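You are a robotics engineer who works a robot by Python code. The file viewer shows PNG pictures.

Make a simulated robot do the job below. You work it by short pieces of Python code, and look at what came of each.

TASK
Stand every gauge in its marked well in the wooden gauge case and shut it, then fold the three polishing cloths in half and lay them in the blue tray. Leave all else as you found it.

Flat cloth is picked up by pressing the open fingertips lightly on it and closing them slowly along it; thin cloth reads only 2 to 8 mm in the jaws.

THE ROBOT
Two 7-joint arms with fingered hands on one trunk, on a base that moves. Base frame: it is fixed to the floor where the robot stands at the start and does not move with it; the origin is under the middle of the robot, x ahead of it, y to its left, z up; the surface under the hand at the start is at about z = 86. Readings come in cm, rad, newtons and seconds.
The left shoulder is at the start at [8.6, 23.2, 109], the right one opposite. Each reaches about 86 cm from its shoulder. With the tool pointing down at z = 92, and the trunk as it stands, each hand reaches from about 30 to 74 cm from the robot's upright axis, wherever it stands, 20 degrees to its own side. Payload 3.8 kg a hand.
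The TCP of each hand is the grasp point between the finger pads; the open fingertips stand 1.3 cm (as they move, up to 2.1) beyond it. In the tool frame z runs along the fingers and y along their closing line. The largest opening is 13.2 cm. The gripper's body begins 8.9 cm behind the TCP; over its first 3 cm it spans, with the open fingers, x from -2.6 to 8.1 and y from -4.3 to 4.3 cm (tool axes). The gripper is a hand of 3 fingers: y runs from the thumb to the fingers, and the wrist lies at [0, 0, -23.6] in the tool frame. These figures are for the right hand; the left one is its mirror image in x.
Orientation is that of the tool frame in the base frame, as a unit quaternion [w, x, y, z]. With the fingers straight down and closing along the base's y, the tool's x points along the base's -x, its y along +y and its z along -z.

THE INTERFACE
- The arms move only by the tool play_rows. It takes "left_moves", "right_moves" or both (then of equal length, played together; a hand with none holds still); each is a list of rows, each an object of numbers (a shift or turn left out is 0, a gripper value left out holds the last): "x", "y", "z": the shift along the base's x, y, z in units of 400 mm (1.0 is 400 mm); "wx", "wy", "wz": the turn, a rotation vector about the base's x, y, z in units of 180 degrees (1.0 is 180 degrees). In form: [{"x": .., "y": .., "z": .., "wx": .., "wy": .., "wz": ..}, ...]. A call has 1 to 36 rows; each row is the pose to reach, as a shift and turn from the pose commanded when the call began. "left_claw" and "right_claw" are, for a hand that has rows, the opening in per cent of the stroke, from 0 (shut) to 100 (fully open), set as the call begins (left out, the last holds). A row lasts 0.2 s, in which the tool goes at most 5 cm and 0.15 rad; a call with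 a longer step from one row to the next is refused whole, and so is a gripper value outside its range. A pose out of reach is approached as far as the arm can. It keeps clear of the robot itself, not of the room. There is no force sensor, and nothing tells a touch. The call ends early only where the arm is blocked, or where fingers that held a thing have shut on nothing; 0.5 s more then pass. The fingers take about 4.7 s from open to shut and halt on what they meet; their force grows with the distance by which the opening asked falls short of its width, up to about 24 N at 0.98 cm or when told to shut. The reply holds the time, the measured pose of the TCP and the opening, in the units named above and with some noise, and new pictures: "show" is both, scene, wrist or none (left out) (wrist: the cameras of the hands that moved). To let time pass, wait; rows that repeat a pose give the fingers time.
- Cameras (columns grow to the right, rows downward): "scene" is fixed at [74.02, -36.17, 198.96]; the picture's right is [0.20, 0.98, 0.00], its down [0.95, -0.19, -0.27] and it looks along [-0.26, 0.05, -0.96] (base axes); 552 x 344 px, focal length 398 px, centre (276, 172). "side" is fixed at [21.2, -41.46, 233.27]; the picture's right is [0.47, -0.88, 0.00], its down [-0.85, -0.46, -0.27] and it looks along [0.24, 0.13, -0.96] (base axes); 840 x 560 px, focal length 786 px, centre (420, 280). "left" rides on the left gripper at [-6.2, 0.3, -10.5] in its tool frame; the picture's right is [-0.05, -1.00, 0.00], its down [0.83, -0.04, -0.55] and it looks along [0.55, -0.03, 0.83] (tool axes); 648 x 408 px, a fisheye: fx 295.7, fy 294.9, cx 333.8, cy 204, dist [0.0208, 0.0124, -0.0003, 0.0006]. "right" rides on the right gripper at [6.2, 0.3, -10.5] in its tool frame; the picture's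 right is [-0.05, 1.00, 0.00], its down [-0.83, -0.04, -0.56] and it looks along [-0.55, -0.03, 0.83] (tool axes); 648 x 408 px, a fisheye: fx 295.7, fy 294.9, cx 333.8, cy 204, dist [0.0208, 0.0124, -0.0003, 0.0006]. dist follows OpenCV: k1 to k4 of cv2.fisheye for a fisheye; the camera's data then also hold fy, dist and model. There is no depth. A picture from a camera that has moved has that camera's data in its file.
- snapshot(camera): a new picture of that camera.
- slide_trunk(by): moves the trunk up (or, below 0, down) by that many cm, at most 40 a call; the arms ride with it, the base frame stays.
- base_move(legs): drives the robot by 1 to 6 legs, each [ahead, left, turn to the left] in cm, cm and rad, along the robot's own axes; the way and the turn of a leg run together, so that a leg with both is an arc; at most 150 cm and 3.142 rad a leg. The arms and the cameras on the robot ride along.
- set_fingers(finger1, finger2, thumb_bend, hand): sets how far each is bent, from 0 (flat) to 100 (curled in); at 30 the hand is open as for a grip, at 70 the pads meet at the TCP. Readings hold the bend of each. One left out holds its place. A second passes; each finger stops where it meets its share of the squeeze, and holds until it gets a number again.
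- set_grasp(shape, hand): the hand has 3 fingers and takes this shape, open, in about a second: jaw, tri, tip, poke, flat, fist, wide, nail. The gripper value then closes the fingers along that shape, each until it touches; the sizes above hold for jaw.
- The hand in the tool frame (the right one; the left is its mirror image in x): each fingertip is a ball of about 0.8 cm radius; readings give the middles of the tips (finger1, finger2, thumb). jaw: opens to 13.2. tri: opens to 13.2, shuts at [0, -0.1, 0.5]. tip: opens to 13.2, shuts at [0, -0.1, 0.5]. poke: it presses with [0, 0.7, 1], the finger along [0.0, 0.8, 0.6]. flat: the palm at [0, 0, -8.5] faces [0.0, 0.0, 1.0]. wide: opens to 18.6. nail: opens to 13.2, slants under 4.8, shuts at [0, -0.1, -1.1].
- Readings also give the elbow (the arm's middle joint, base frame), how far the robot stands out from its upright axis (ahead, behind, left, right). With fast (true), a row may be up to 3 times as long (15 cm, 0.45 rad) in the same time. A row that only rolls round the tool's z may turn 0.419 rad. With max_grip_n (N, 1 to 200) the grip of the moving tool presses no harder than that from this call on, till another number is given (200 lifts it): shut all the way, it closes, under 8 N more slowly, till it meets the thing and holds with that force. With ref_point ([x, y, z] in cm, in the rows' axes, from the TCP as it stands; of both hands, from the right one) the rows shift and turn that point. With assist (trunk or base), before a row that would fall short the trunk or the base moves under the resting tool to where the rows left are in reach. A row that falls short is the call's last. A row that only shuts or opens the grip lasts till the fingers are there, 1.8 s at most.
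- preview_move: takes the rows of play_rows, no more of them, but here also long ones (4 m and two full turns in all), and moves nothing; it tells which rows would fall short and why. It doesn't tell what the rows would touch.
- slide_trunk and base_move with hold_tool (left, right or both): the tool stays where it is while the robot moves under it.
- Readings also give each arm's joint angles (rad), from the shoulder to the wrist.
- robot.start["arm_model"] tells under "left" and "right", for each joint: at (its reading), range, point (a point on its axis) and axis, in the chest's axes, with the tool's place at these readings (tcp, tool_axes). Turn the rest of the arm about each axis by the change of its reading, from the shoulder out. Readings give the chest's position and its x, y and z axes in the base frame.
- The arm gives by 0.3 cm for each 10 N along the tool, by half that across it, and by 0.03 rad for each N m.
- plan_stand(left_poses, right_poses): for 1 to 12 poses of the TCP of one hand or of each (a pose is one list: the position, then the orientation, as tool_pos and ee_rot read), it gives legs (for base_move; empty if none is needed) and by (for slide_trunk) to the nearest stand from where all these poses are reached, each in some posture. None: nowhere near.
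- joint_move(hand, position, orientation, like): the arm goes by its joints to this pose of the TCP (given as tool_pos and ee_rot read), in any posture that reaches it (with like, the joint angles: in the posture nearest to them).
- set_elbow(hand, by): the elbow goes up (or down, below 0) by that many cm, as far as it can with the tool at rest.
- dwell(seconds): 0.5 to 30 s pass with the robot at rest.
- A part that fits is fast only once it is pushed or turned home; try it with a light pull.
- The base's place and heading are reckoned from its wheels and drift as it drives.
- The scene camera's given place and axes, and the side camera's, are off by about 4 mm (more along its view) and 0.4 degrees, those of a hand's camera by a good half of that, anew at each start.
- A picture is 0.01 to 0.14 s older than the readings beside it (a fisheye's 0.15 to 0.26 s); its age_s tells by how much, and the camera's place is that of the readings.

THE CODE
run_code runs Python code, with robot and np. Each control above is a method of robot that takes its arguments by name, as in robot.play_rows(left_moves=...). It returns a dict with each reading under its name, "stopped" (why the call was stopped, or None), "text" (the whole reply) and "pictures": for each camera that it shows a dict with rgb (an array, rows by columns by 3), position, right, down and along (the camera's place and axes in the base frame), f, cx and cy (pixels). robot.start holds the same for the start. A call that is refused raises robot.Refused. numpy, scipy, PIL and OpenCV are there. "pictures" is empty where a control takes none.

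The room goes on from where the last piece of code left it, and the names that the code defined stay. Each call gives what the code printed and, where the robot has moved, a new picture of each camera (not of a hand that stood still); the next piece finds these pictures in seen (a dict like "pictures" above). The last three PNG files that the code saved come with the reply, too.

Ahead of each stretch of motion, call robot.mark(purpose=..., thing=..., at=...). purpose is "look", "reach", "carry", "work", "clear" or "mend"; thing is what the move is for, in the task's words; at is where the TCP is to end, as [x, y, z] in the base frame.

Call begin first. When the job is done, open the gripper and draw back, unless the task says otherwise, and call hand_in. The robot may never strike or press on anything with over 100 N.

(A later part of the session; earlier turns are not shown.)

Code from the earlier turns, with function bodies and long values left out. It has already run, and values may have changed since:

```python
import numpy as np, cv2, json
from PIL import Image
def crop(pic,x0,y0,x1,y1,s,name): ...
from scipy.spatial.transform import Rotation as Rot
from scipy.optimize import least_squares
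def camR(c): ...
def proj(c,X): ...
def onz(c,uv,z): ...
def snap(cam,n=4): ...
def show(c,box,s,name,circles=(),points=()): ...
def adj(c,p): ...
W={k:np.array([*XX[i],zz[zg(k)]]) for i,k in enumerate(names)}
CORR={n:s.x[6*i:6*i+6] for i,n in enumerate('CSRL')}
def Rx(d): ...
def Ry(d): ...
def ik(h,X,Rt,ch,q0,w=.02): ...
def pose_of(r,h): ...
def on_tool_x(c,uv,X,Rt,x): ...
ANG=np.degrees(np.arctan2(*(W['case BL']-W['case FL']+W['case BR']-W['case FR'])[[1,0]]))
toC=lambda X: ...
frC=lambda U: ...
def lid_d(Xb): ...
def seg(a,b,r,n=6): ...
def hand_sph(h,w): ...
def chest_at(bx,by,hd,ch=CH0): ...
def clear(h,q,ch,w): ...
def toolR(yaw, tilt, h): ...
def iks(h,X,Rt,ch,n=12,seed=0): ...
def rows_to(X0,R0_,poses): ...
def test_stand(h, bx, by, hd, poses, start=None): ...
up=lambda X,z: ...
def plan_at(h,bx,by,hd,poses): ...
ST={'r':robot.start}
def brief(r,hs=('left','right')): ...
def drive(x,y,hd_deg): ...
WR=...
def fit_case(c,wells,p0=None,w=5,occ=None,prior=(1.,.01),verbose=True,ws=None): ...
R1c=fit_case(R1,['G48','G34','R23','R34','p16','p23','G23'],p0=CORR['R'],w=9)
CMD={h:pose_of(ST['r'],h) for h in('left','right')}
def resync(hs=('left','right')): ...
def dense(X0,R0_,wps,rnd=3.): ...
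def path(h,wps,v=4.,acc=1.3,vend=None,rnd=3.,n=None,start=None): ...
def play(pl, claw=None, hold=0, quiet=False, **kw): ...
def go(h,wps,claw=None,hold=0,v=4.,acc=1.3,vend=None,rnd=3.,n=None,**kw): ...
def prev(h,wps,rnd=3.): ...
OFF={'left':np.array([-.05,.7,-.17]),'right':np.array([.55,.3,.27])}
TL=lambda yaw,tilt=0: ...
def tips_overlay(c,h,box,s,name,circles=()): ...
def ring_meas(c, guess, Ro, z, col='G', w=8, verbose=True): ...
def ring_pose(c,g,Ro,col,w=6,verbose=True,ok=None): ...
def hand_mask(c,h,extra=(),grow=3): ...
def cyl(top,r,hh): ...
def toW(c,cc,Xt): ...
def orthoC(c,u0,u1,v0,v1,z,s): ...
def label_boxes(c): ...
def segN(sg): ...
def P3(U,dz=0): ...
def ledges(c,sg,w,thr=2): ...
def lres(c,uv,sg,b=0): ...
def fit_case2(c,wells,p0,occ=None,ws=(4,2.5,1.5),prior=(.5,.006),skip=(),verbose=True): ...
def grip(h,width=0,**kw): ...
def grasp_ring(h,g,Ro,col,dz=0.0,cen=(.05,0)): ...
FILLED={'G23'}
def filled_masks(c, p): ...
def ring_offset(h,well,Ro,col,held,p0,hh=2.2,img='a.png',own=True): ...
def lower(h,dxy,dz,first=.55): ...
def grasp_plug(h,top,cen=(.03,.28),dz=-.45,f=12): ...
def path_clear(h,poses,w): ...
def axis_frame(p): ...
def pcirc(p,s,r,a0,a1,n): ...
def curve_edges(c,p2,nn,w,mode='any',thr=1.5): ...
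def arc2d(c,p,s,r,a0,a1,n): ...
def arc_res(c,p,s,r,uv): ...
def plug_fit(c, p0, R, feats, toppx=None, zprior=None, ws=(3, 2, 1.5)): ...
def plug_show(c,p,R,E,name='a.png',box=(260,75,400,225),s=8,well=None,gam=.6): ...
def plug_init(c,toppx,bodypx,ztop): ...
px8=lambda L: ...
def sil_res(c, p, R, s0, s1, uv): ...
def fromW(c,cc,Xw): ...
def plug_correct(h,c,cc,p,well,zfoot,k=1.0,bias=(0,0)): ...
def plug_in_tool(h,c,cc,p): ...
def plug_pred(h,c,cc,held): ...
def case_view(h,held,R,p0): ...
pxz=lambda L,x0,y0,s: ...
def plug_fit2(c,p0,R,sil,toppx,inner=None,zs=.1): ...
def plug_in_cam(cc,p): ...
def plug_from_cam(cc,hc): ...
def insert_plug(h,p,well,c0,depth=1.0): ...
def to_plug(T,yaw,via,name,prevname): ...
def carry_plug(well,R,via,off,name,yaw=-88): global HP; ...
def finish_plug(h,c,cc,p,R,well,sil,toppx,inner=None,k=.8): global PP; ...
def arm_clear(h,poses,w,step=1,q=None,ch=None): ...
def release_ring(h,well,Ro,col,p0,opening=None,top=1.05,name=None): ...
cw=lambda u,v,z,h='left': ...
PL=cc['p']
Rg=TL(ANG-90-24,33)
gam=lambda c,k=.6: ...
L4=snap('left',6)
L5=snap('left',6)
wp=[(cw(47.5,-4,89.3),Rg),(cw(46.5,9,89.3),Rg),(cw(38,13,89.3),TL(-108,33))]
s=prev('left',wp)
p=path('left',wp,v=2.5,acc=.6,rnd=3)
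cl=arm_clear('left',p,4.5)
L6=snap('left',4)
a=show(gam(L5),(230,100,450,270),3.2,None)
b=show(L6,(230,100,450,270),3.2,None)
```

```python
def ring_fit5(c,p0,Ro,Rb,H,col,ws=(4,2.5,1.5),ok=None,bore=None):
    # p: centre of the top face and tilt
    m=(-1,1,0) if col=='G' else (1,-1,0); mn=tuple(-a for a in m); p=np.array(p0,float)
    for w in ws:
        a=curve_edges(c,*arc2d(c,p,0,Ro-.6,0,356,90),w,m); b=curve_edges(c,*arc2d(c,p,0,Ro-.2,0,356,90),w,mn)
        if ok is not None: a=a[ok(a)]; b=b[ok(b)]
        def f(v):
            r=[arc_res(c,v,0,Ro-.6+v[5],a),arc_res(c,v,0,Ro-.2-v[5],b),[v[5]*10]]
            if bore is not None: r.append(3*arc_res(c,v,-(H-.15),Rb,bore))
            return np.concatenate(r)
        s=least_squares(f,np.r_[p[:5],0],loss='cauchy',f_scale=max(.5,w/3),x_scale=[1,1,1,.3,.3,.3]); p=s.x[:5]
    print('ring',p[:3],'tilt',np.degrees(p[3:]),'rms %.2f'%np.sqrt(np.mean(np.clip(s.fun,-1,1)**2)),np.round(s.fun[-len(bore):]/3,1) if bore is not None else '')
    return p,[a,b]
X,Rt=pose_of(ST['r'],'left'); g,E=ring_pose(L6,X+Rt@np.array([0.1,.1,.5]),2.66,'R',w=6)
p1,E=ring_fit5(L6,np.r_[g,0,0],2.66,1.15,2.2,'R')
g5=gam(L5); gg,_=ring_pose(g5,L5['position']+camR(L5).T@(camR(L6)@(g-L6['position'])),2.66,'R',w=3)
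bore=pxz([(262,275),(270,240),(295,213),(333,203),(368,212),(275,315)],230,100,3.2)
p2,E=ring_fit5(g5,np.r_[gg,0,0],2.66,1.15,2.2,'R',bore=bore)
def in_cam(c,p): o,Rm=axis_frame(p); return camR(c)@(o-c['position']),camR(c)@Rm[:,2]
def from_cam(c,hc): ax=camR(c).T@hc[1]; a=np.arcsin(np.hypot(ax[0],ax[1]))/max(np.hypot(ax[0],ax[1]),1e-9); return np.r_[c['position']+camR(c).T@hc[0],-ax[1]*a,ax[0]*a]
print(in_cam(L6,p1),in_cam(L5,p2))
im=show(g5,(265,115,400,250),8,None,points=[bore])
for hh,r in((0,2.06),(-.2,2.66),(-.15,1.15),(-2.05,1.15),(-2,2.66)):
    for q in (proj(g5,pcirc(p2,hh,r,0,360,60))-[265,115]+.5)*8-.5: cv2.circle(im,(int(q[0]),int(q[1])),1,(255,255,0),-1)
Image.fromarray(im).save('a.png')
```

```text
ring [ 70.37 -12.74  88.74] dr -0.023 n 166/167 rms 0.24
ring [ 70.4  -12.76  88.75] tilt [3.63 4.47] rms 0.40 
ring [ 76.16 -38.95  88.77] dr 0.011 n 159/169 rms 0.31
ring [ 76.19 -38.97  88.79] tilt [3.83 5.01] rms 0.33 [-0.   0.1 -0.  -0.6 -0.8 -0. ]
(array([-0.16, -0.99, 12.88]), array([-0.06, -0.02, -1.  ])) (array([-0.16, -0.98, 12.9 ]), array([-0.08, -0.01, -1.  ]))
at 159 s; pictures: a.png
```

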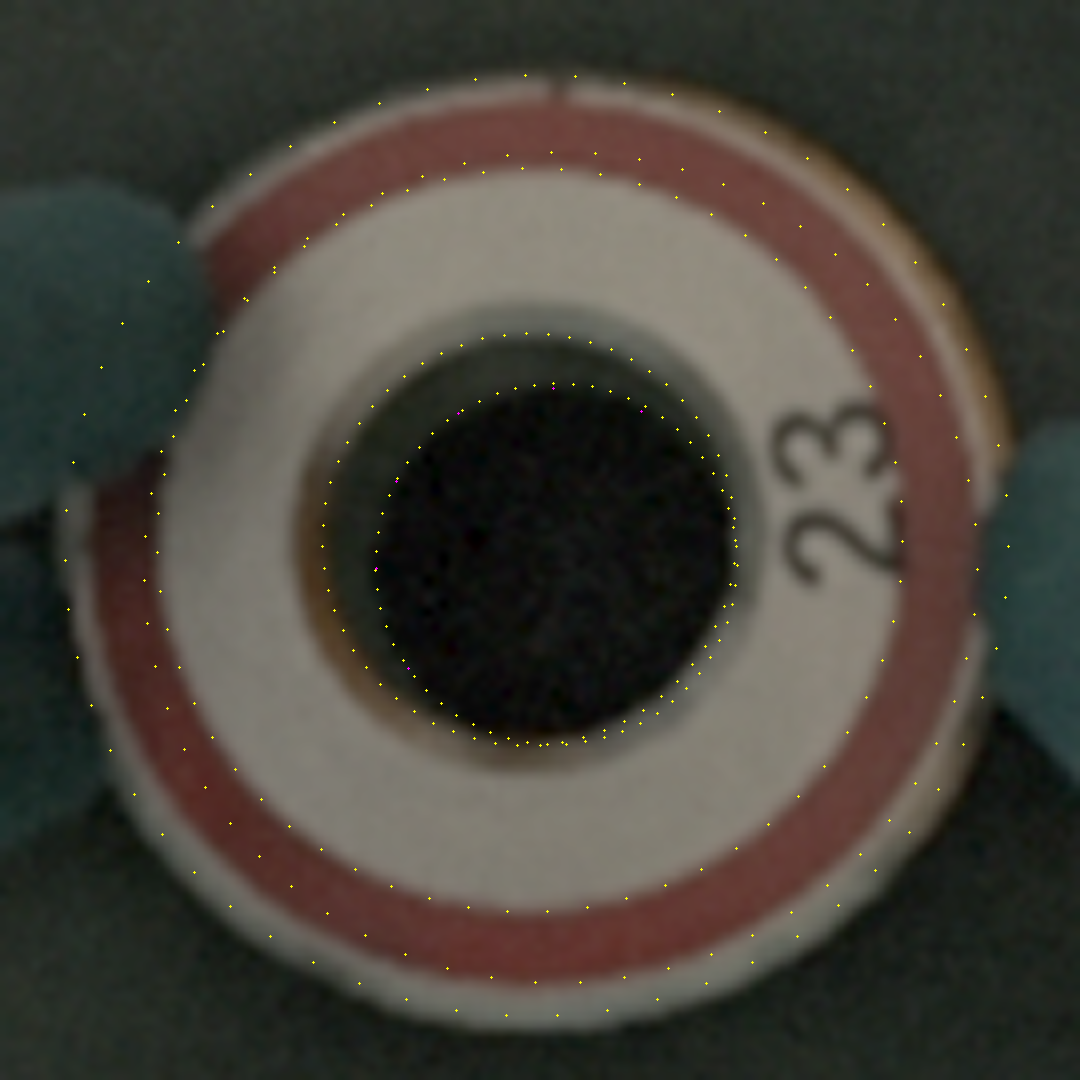

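```python
HC=in_cam(L5,p2); pn=from_cam(L6,HC); X,Rt=pose_of(ST['r'],'left')
HELD=Rt.T@(pn[:3]-X); AX=Rt.T@axis_frame(pn)[1][:,2]; print(HELD,AX)
def level(Rn,ax_tool):
    a=Rn@ax_tool; w=np.cross(a,[0,0,1.]); return Rot.from_rotvec(w/np.linalg.norm(w)*np.arcsin(np.linalg.norm(w))).as_matrix()@Rn
Rp=level(TL(ANG-113,33),AX)
tips=np.array(ST['r']['left_fingertips'])+[0,0,.45]
print('tip bottoms over the ring bottom',((tips-HELD)@Rp.T)[:,2]-.8+2.2)
Tw=W['R23']-np.array([.05,.45,-.12])+[0,0,2.2+.9]-Rp@HELD
wp=[(cw(30,12,92.5),None),(cw(19,5,94),Rp),(up(Tw,93.8),Rp),(Tw,None)]
s=prev('left',wp); p=path('left',wp,v=2.5,acc=.6,vend=.5,rnd=2.5); cl=arm_clear('left',p,4.5); print(s,np.min([c[:2] for c in cl],0),ST['qpred']); assert s.startswith('every')
def plug_clear(h,poses,w):
    S=hand_sph(h,w); S[:,2]+=.2; o=[]
    for X,Rt in poses:
        Pp=S[:,:3]@Rt.T+X+OFF[h]; m=9
        for k in FILLED:
            if k[0]=='p':
                dxy=np.maximum(np.linalg.norm(Pp[:,:2]-W[k][:2],axis=1)-.7,0); dz=np.maximum(Pp[:,2]-93,0); m=min(m,(np.hypot(dxy,dz)-S[:,3]).min())
        o.append(round(float(m),1))
    return o
pc=plug_clear('left',p+[(Tw-[0,0,1.2],Rp)],5.5); print(pc); assert min(pc)>.8
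play({'left':p},hold=1)
L7=snap('left',4); X,Rt=pose_of(ST['r'],'left')
M,occ=hand_mask(L7,'left',[cyl(X+Rt@HELD,2.75,2.2)]+filled_masks(L7,PL))
cc=fit_case2(L7,['G48'],PL,occ,ws=(9,5,2.5,1.5))
pr=from_cam(cc,HC); pr2,E=ring_fit5(cc,pr,2.66,1.15,2.2,'R',ws=(2,1.5)); o,Rm=axis_frame(pr)
print('bottom - well',o-2.2*Rm[:,2]-W['R23'],np.degrees(pr[3:]),pr2[:3]-pr[:3])
show(cc,(0,0,648,408),2.2,'a.png',points=cc['E']+E,circles=[(W['R23'],WR['R23'])]);
```

```text
[0.15 0.21 0.77] [-0.56  0.11 -0.82]
tip bottoms over the ring bottom [2.26 0.94 1.1 ]
every row is in reach [ 7.1 13.6] [ 0.39  2.54 -0.11  2.42 -0.37  0.22 -2.51]
[9.0, 9.0, 9.0, 9.0, 9.0, 9.0, 8.8, 7.2, 6.2, 5.9, 5.3, 4.4, 3.5, 3.6, 3.7, 3.5, 3.3, 2.9]
!! time: 161.7
left_tool_pos: [60.03, -13.87, 92.97]
left_ee_rot: [0.174, 0.785, 0.551, -0.225]
left_grip_width: 1.3
left_shape: jaw
left_bend: [67.0, 67.0, 67.0]
left_fingertips: [[-1.16, 1.41, 0.52], [1.23, 1.37, 0.52], [-0.03, -1.32, 0.28]]
left_joint angles: [1.546, 2.435, -1.346, 2.278, -0.724, 0.803, -2.569]
left_elbow: [51.0, 23.61, 122.4]
right_tool_pos: [3.99, -51.33, 102.68]
right_ee_rot: [-0.003, 0.474, 0.881, -0.001]
right_grip_width: 13.18
right_shape: jaw
right_bend: [30.0, 30.0, 30.0]
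right_fingertips: [[1.16, 7.39, 0.56], [-1.23, 7.48, 0.49], [-0.02, -7.53, 0.42]]
right_joint angl
case fit d [ 0.1   0.3  -0.13] deg [0.09 0.42 0.27] b [0.0, 0.0] n 78/78 rms 0.09
ring [ 60.19 -13.89  92.58] tilt [ 2.7  18.61] rms 0.62 
bottom - well [11.87 14.16  1.68] [2.59 4.88] [0.03 0.03 0.5 ]
at 162 s; pictures: scene, left, side, a.png
```

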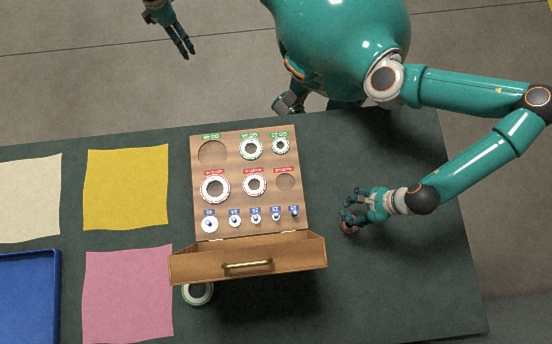

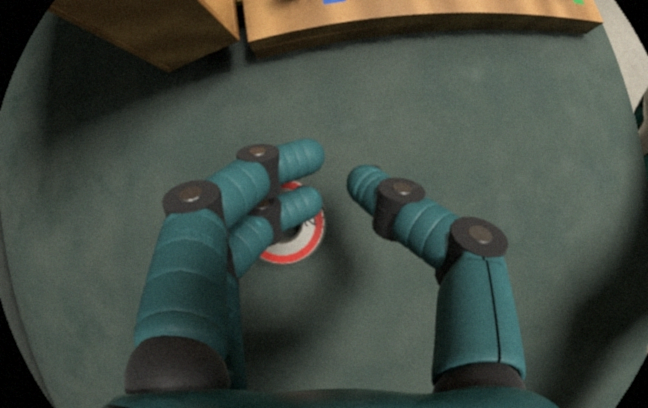

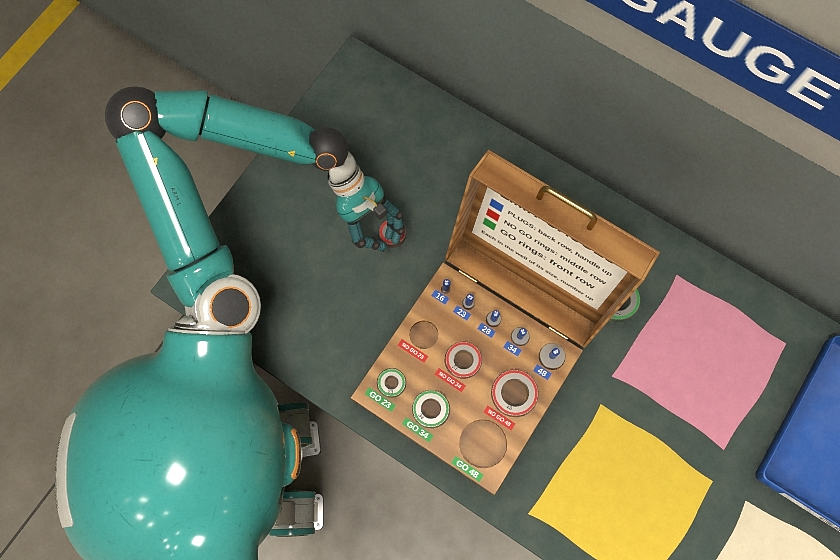

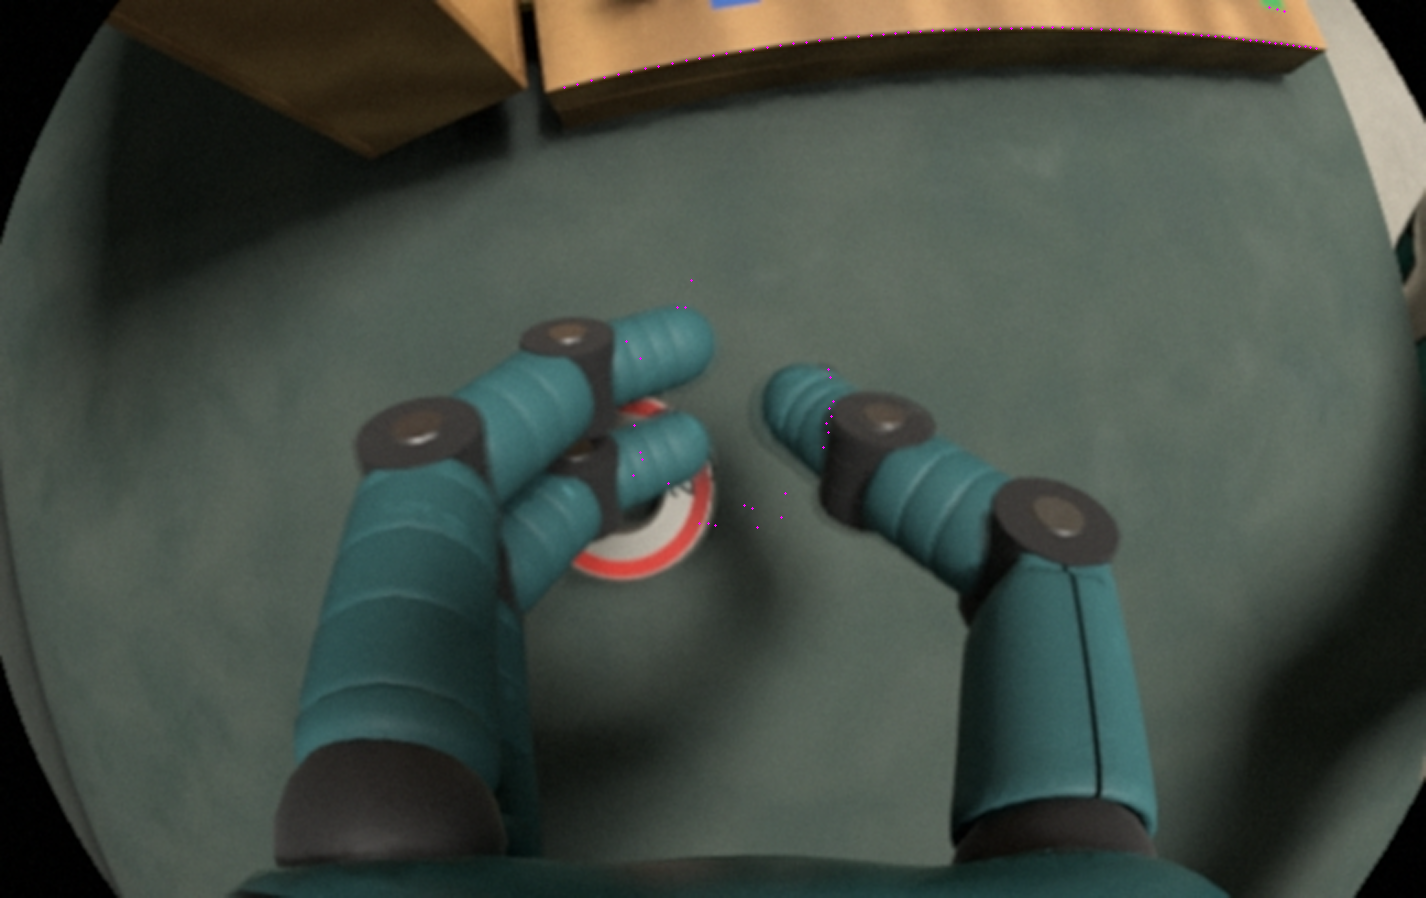

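```python
print(ST['r']['stopped'])
S2=adj(snap('side',2),CORR['S'])
T=onz(L7,(625/2.2,490/2.2),87.75); print(T)
Rg=TL(-75)
wp=[(up(T,93.5),Rg),(up(T,91.5),None)]
s=prev('left',wp); p=path('left',wp,v=2.5,rnd=2,vend=.7); cl=arm_clear('left',p,7.5); print(s,np.min([c[:2] for c in cl],0)); assert s.startswith('every')
robot.mark(purpose='mend',thing='NO GO 23 ring gauge',at=[float(T[0]),float(T[1]),87.8])
play({'left':p},claw=7.3,hold=1)
L2=snap('left',4); X,Rt=pose_of(ST['r'],'left')
g,E=ring_pose(L2,T,2.66,'R',w=8); print('in tool',Rt.T@(g-X))
show(L2,(200,30,480,260),4.5,'a.png',points=E,circles=[(g-[0,0,.2],2.66)]);
```

```text
stopped in row 7 (left hand): the held thing left the tool; the commanded pose is now the measured one
[ 63.43 -13.    87.75]
every row is in reach [3.6 9. ]
t=165.0 stop=None base=[8.17, -4.57, -0.988] chest=[10.78, -7.9, 107.37]
 left pos [63.39, -13.0, 91.48] w 7.26 q [1.0, 2.16, -0.6, 2.14, -1.14, 1.28, -1.41] elb [57.79, 15.5, 122.3]
  err [-0.04  0.   -0.02] [-0.16 -0.02 -0.21] tips [[-1.18, 4.28, 0.52], [1.11, 4.41, 0.58], [-0.02, -4.6, 0.43]]
ring [ 63.51 -13.13  87.66] dr -0.023 n 180/180 rms 0.20
in tool [-0.15  0.08  3.82]
at 165 s; pictures: scene, left, side, a.png
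```

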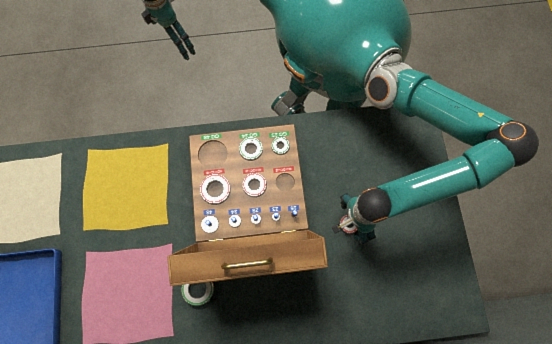

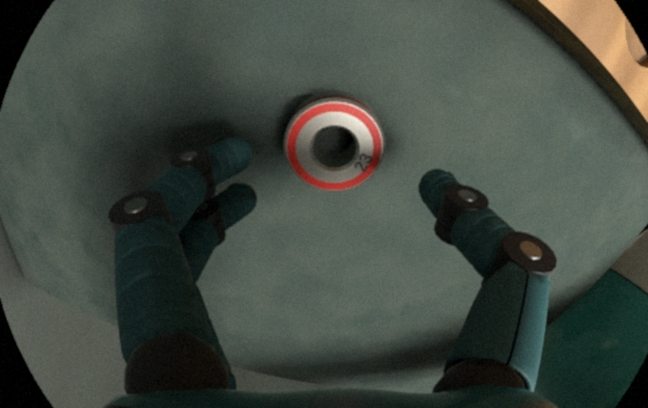

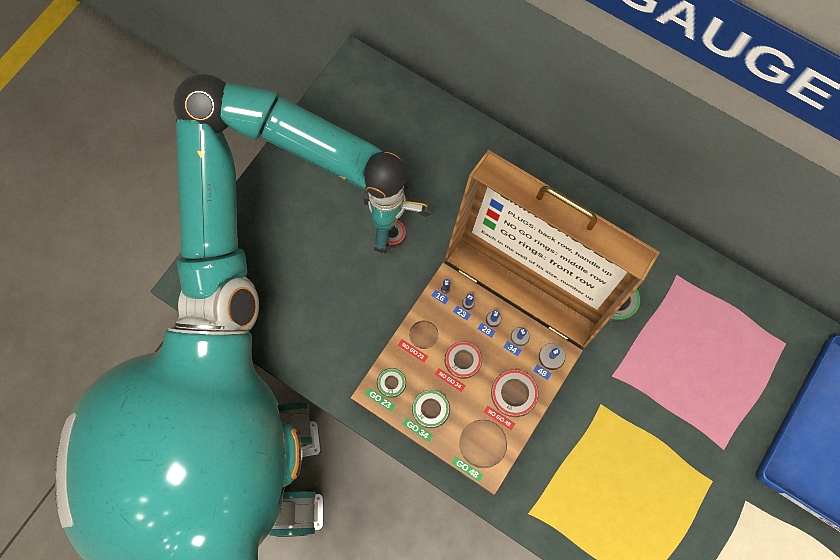

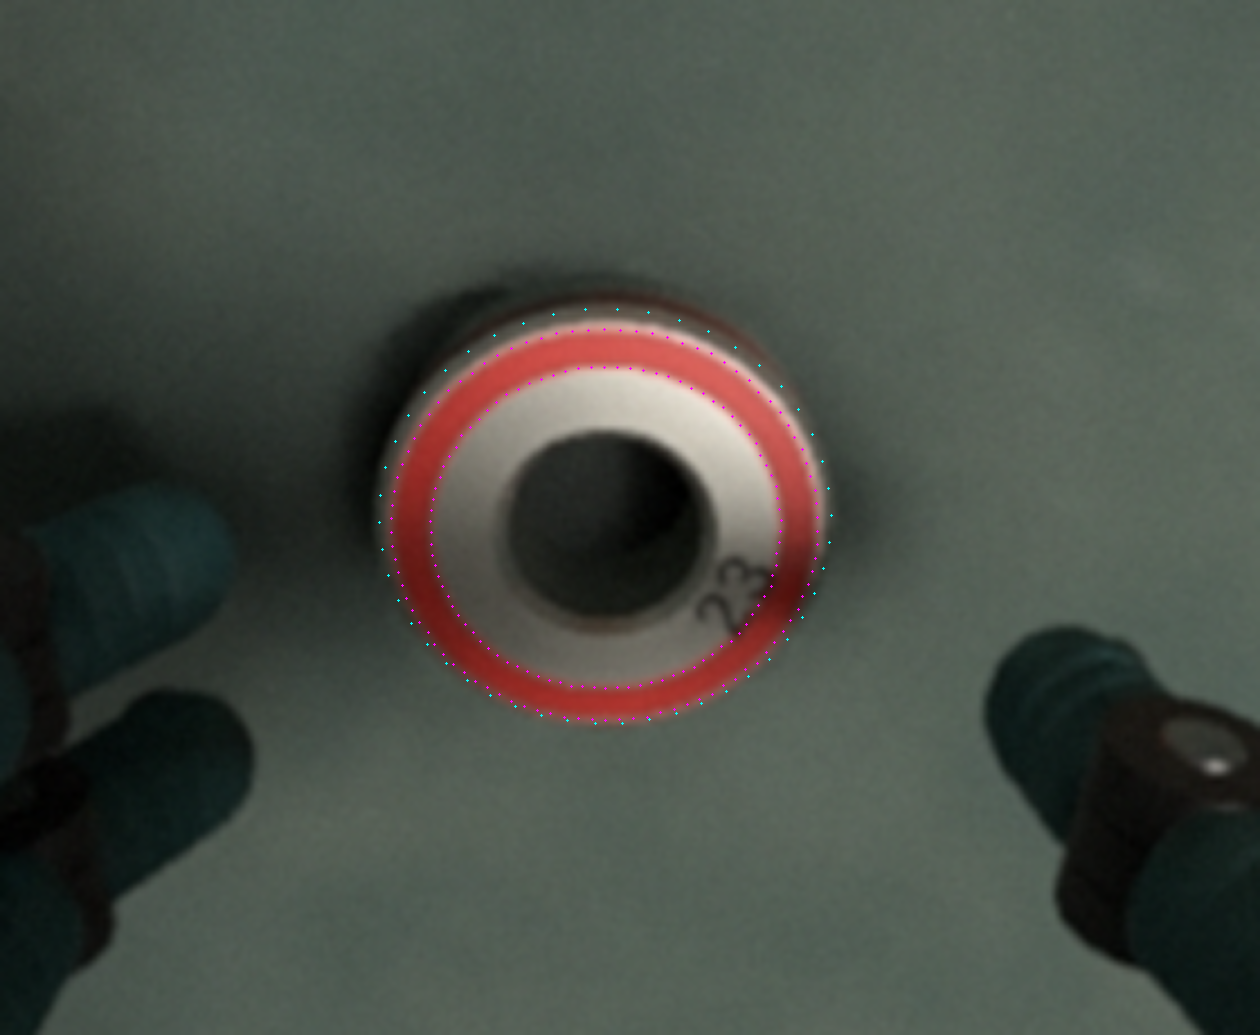

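```python
Tw=W['R23']-np.array([.05,.45,0]); Rp=TL(-85)
print(prev('left',[(up(g,87.6),None),(up(g,94),None),(cw(20,2,94),Rp),(up(Tw,94),Rp),(up(Tw,90.1),None)]))
HELD,c=grasp_ring('left',g,2.66,'R',dz=-.05)
wp=[(up(CMD['left'][0],93.5),None),(cw(19.5,3,94),Rp),(up(Tw,93.8),Rp),(up(Tw,91.3),None)]
s=prev('left',wp); p=path('left',wp,v=3,acc=.8,vend=.6,rnd=2.5); cl=arm_clear('left',p,4.6); pc=plug_clear('left',p,5); print(s,np.min([c[:2] for c in cl],0),min(pc))
if 4.2<ST['r']['left_grip_width']<5.2 and s.startswith('every') and min(pc)>1:
    robot.mark(purpose='carry',thing='NO GO 23 ring gauge',at=[float(Tw[0]),float(Tw[1]),90.2])
    play({'left':p},hold=1)
    d,cc,hT=ring_offset('left','R23',2.66,'R',HELD,PL,hh=2.15,own=True)
```

```text
every row is in reach
t=167.5 stop=None base=[8.17, -4.57, -0.988] chest=[10.77, -7.9, 107.37]
 left pos [63.5, -13.18, 87.57] w 4.50 q [0.94, 2.1, -0.63, 2.16, -1.23, 1.21, -1.37] elb [59.0, 14.81, 120.8]
  err [-0.04  0.   -0.04] [-0.07 -0.09 -0.21] tips [[-1.2, 3.09, 0.54], [1.24, 3.02, 0.47], [-0.03, -3.17, 0.35]]
ring [ 63.54 -13.16  87.85] dr -0.025 n 179/180 rms 0.25
in tool [ 0.    0.04 -0.28]
every row is in reach [2.7 8.6] 3.4
t=170.7 stop=None base=[8.17, -4.57, -0.988] chest=[10.79, -7.91, 107.38]
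 left pos [48.1, -28.43, 91.26] w 4.48 q [1.66, 1.29, -0.84, 2.17, -1.41, 1.76, -0.78] elb [64.91, -4.49, 108.71]
  err [ 0.04  0.01 -0.04] [ 0.07  0.25 -0.06] tips [[-1.2, 3.09, 0.54], [1.24, 3.02, 0.47], [-0.03, -3.17, 0.35]]
ring [ 48.1  -28.4   91.54] dr -0.022 n 175/179 rms 0.27
in tool [ 0.03  0.01 -0.28]
case fit d [-0.01  0.54 -0.16] deg [-0.22  0.41 -0.24] b [-0.003, -0.0] n 123/126 rms 0.26
ring top - well [-0.06  0.1   3.15] TCP above case 2.87
at 171 s; pictures: scene, left, side, a.png
```

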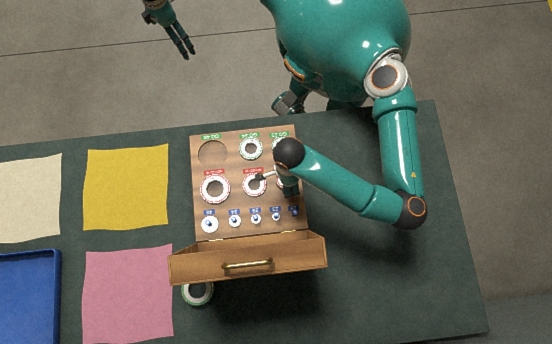

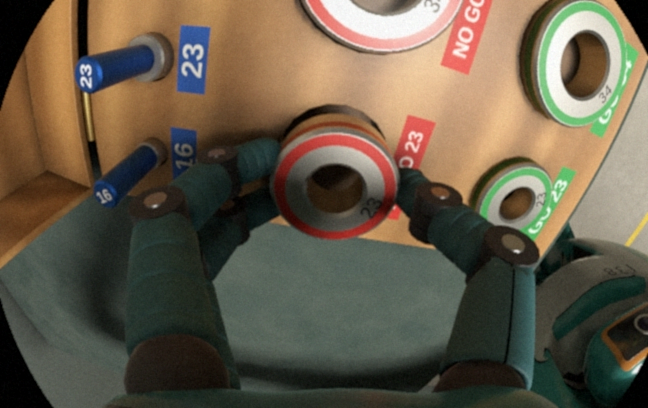

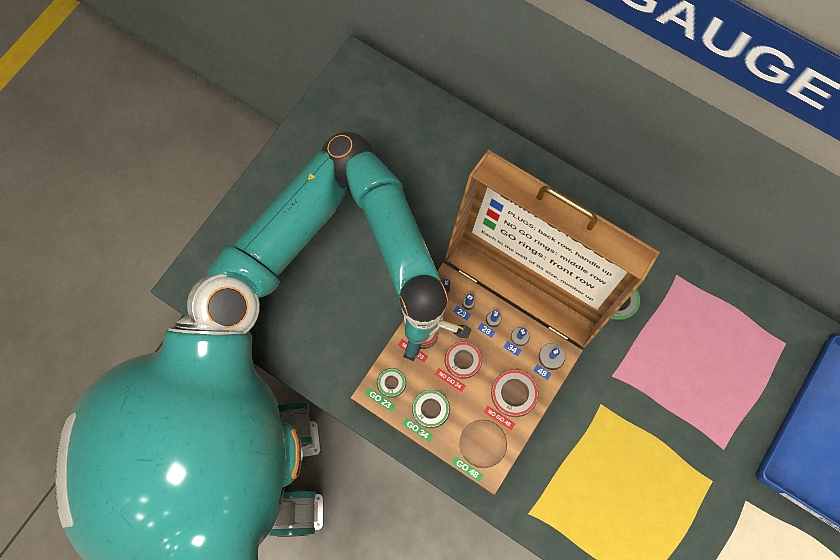

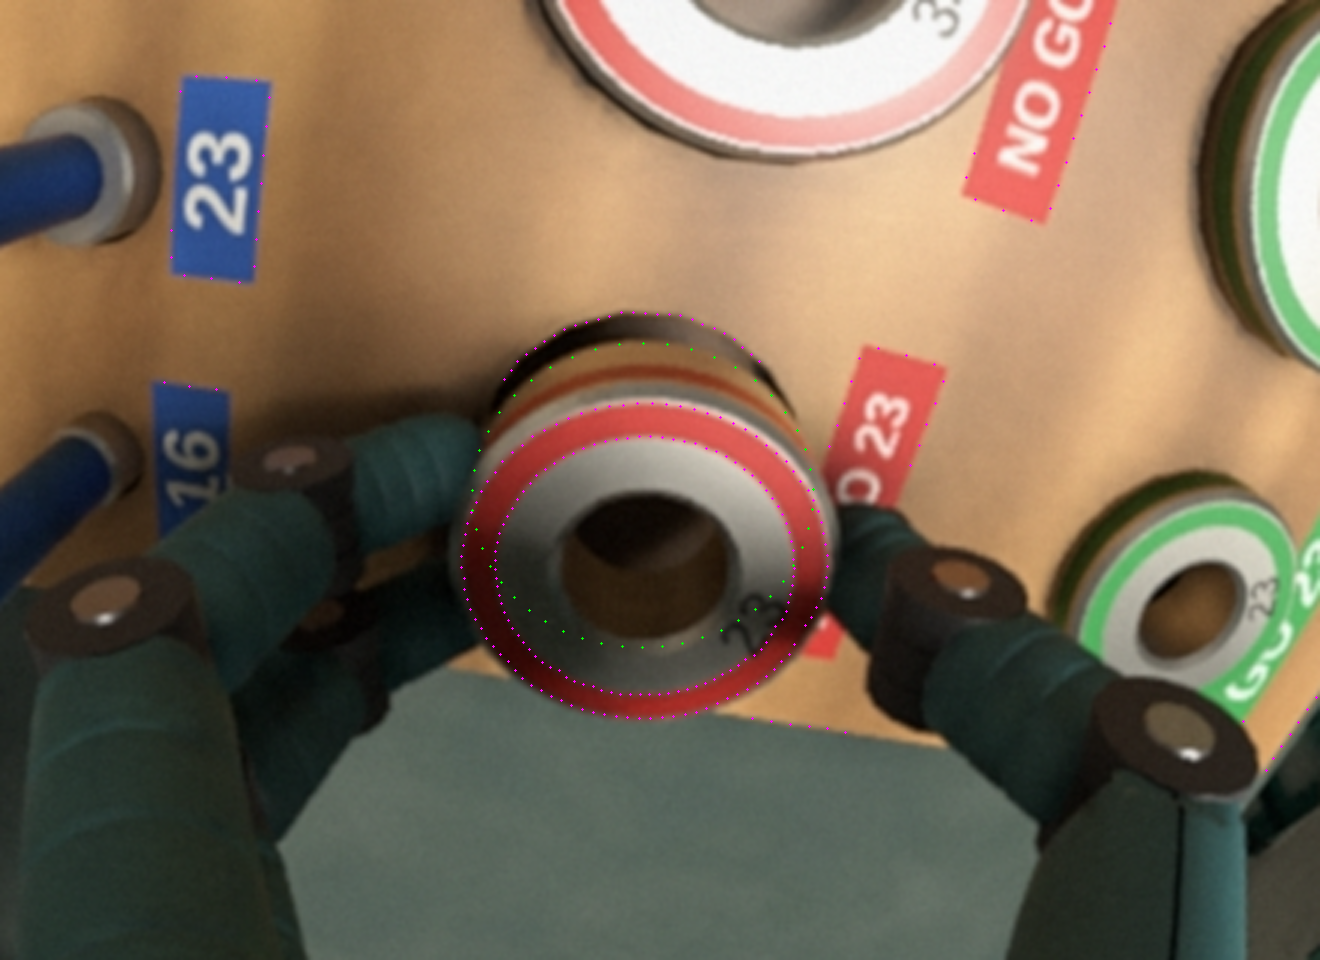

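```python
PL=cc['p']
X0=CMD['left'][0]+[.04,-.02,0]
go('left',[(X0-[0,0,.4],None),(X0-[0,0,1.15],None)],v=.4,acc=.4,rnd=.15)
d,cc,hT=ring_offset('left','R23',2.66,'R',HELD,PL,hh=2.15,own=False)
if np.hypot(d[0],d[1]-.07)<.13 and d[2]<2.2: release_ring('left','R23',2.66,'R',cc['p'],top=1.0,name='NO GO 23 ring gauge')
```

```text
t=171.9 stop=None base=[8.17, -4.57, -0.988] chest=[10.79, -7.9, 107.38]
 left pos [48.12, -28.44, 90.12] w 4.48 q [1.63, 1.29, -0.85, 2.18, -1.44, 1.75, -0.78] elb [65.02, -4.32, 108.08]
  err [ 0.02  0.02 -0.03] [ 0.07  0.25 -0.06] tips [[-1.2, 3.09, 0.54], [1.24, 3.02, 0.47], [-0.03, -3.17, 0.35]]
ring [ 48.17 -28.41  90.37] dr -0.019 n 173/180 rms 0.26
in tool [ 0.03  0.05 -0.25]
case fit d [-0.01  0.52 -0.11] deg [-0.13  0.43 -0.17] b [0.0, -0.0] n 96/111 rms 0.29
ring top - well [-0.    0.08  2.03] TCP above case 1.78
case fit d [-0.01  0.51 -0.21] deg [-0.12  0.4  -0.2 ] b [0.0, -0.002] n 111/118 rms 0.34
ring [ 48.04 -27.92  89.06] dr -0.018 n 175/180 rms 0.24
seated? [-0.07  0.07  0.84] 5.92
at 173 s; pictures: scene, left, side, a.png
```

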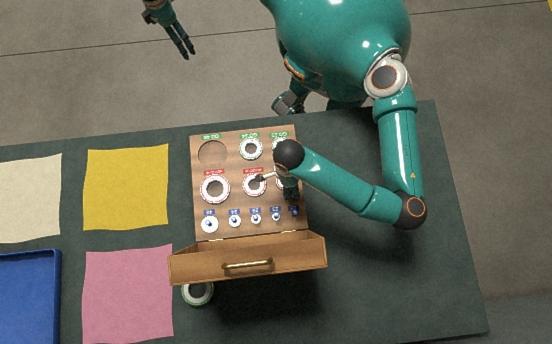

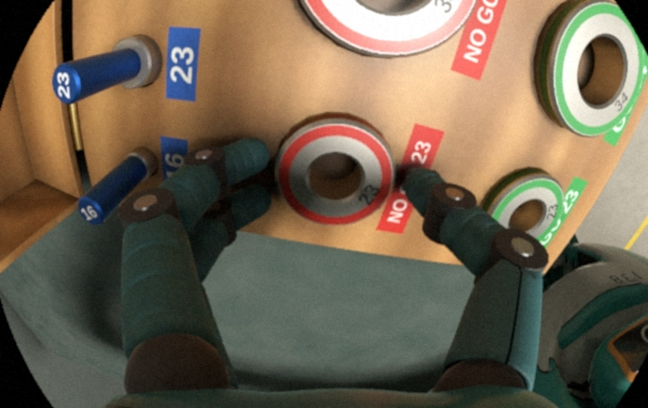

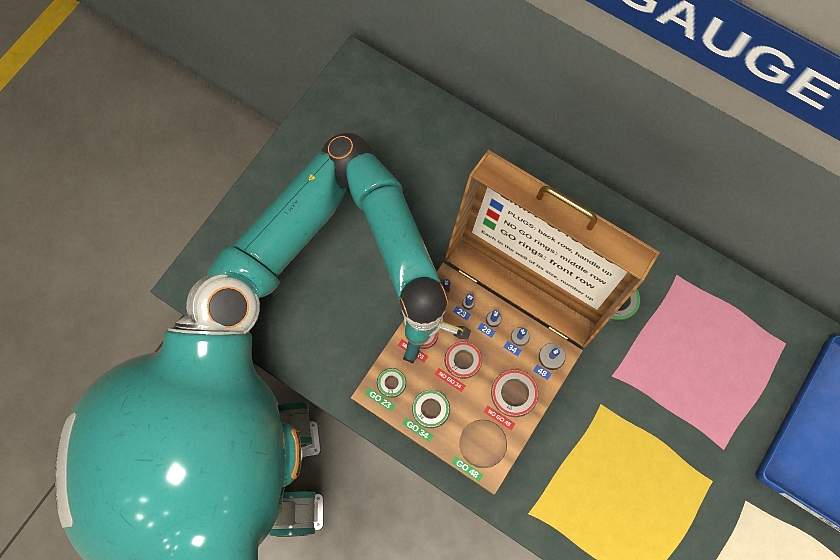

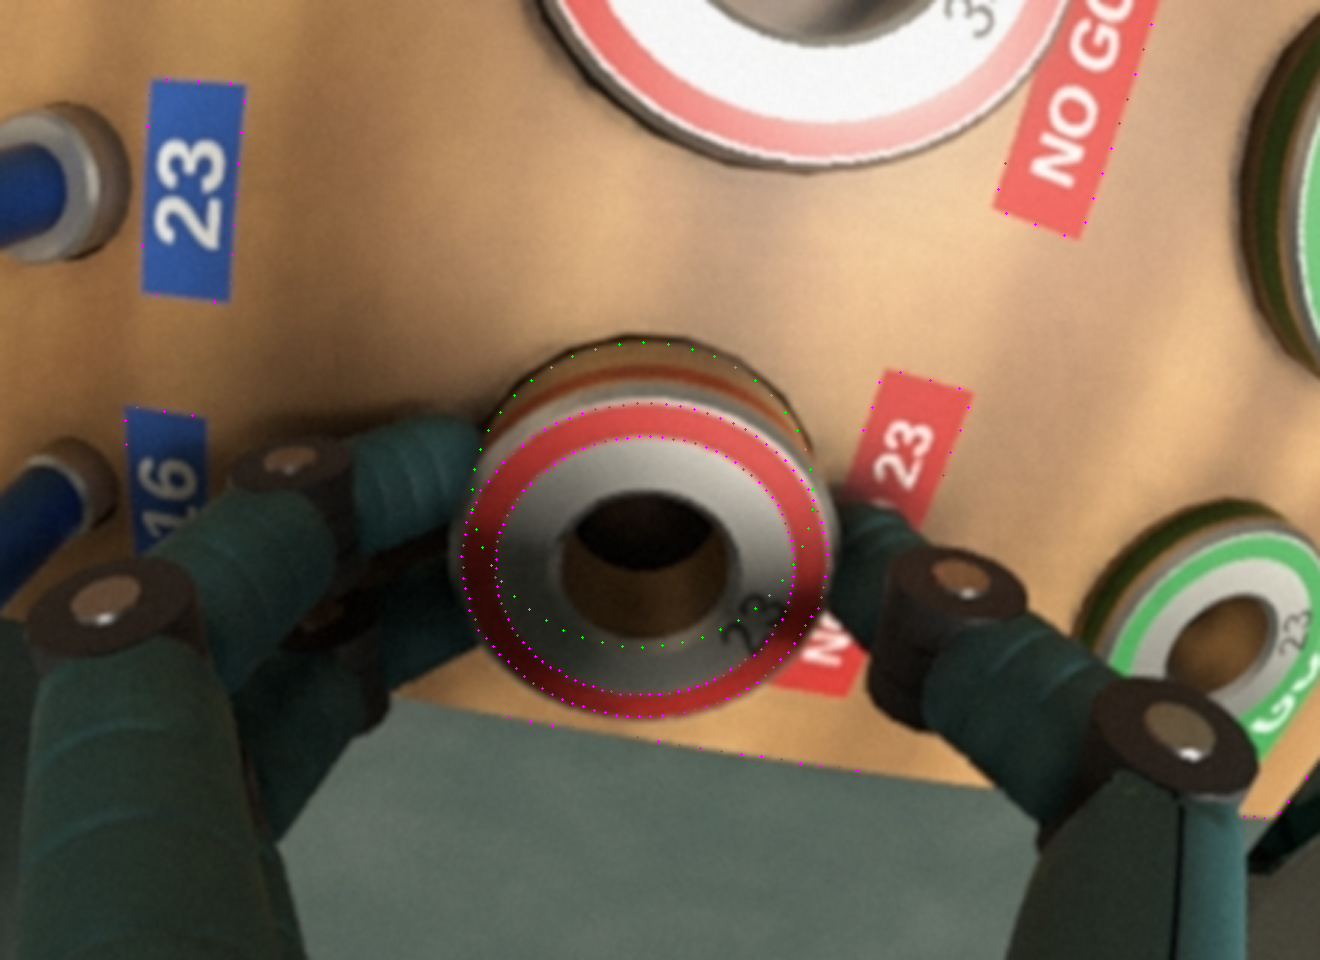

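```python
S2=adj(snap('side',3),CORR['S']); C2=adj(snap('scene',6),CORR['C'])
crop(R1c,0,220,200,400,6,'a.png')
def orthoG(c,u0,u1,v0,v1,z,s,grid=5):
    im=orthoC(c,u0,u1,v0,v1,z,s)
    for u in np.arange(np.ceil(u0/grid)*grid,u1,grid):
        r=int((u1-u)*s); cv2.putText(im,'%g'%u,(2,r+4),0,.4,(255,0,0),1)
        for v in np.arange(np.ceil(v0/grid)*grid,v1,grid): cv2.drawMarker(im,(int((v1-v)*s),r),(0,255,255),cv2.MARKER_CROSS,5,1)
    for v in np.arange(np.ceil(v0/grid)*grid,v1,grid): cv2.putText(im,'%g'%v,(int((v1-v)*s)-10,12),0,.4,(255,0,0),1)
    return im
Image.fromarray(np.hstack([orthoG(S2,-6,68,-100,-30,85.5,10),orthoG(C2,-6,68,-100,-30,85.5,10)])).save('b.png')
Image.fromarray(np.hstack([show(S2,(520,165,620,245),7,None),show(C2,(210,235,290,292),9,None)[:513].repeat(1,0).tolist() and cv2.resize(show(C2,(210,235,290,292),9,None),(786,560))])).save('c.png')
```

```text
at 173 s; pictures: a.png, b.png, c.png
```

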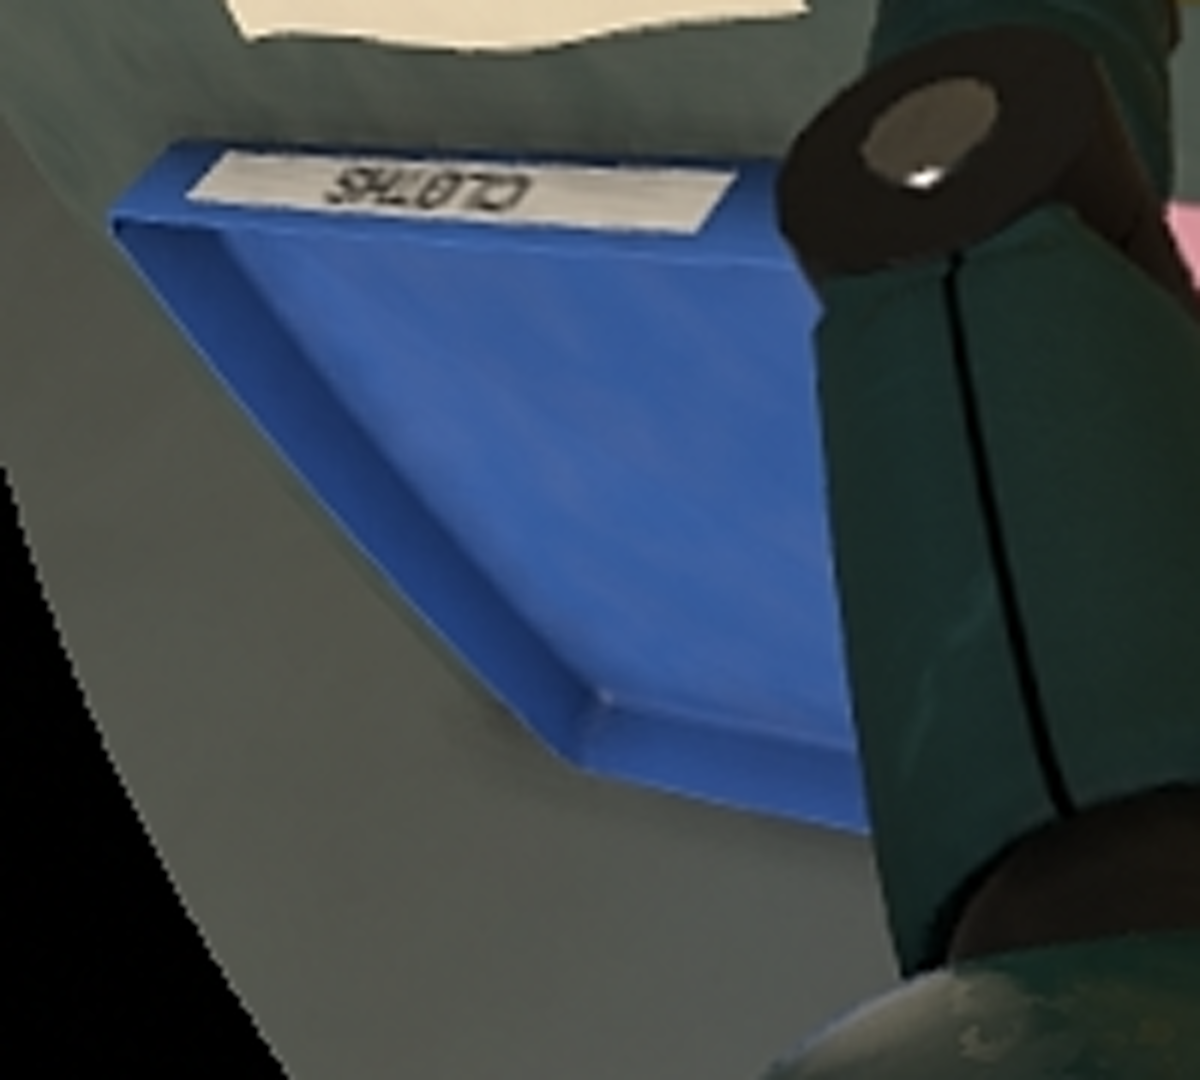

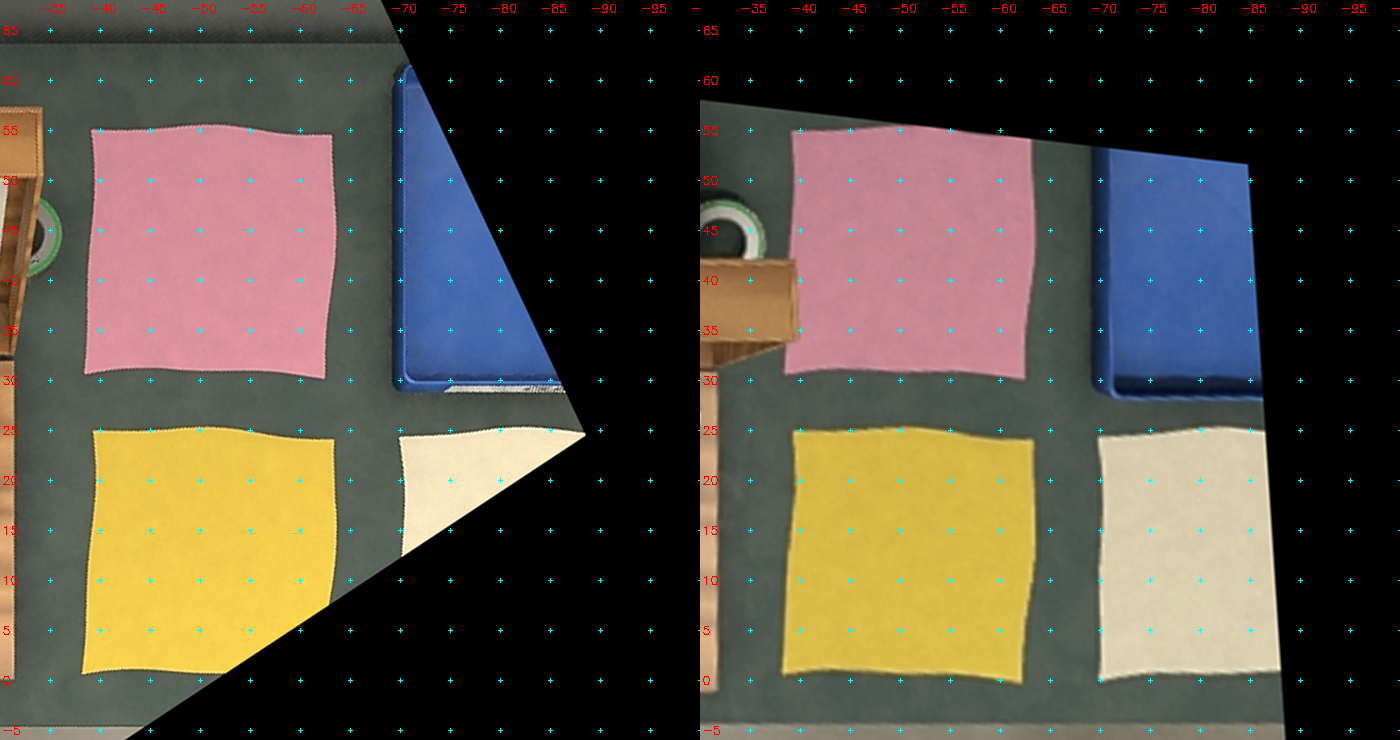

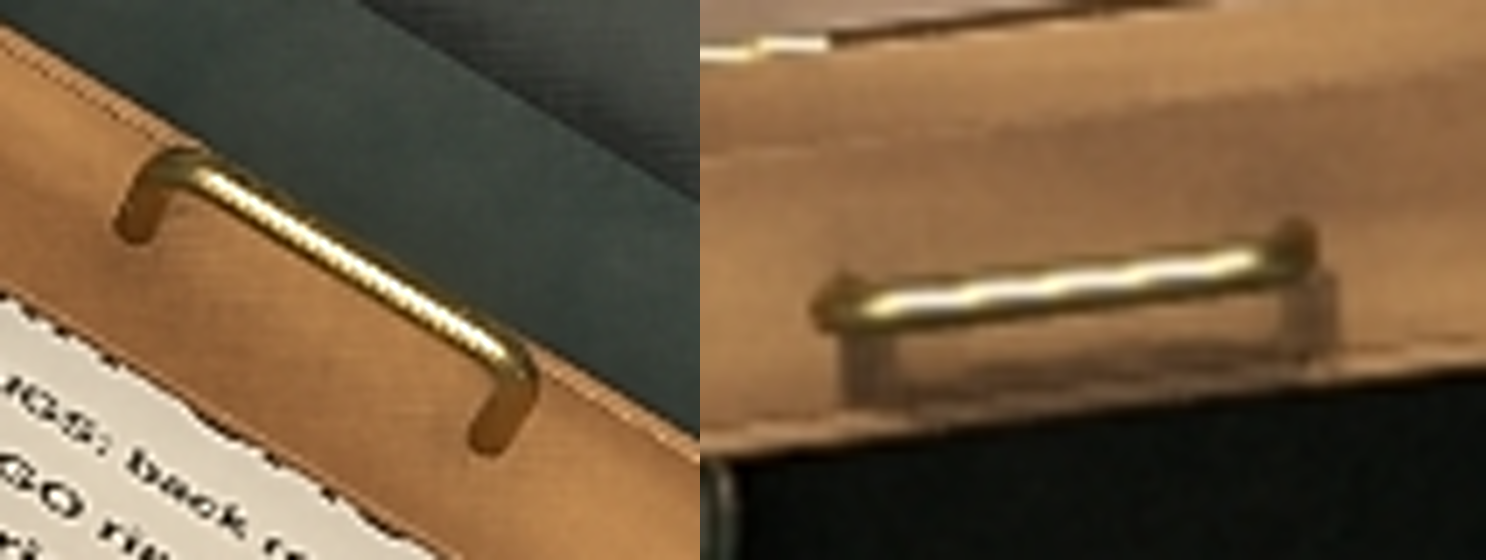

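```python
import inspect
from PIL import Image
S3=adj(snap('scene',4),CORR['S']); C3=adj(snap('side',4),CORR['C'])
Image.fromarray(np.clip(S3['rgb'],0,255).astype(np.uint8)).resize((1104,688),Image.LANCZOS).save('s3.png')
Image.fromarray(np.clip(C3['rgb'],0,255).astype(np.uint8)).resize((1260,840),Image.LANCZOS).save('c3.png')
print(ST['r']['text'])
```

```text
time: 173.2
left_tool_pos: [48.09, -28.45, 90.13]
left_ee_rot: [-0.002, 0.676, 0.737, -0.001]
left_grip_width: 5.92
left_shape: jaw
left_bend: [53.0, 52.0, 52.0]
left_fingertips: [[-1.24, 3.67, 0.45], [1.24, 3.82, 0.47], [0.01, -3.87, 0.46]]
left_joint angles: [1.632, 1.292, -0.853, 2.182, -1.438, 1.747, -0.778]
left_elbow: [65.01, -4.4, 108.1]
right_tool_pos: [4.0, -51.33, 102.69]
right_ee_rot: [-0.003, 0.474, 0.881, -0.001]
right_grip_width: 13.18
right_shape: jaw
right_bend: [30.0, 30.0, 30.0]
right_fingertips: [[1.16, 7.39, 0.56], [-1.23, 7.48, 0.49], [-0.02, -7.53, 0.42]]
right_joint angles: [0.38, 2.243, 0.457, 2.075, 2.276, -1.517, -0.796]
right_elbow: [-24.51, -42.8, 126.19]
left joints allow a turn about the tool's z of: [2.094, -3.665]
trunk travel left (down, up): [-37.5, 10.7]
robot x, y, heading: [8.17, -4.57, -0.988]
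stands out: [50.0, 28.0, 54.0, 57.0]
chest position: [10.77, -7.89, 107.38]
chest axes: [[0.4874, -0.7477, -0.4509], [0.8377, 0.5461, 0.0], [0.2462, -0.3778, 0.8926]]
at 173 s; pictures: s3.png, c3.png
```

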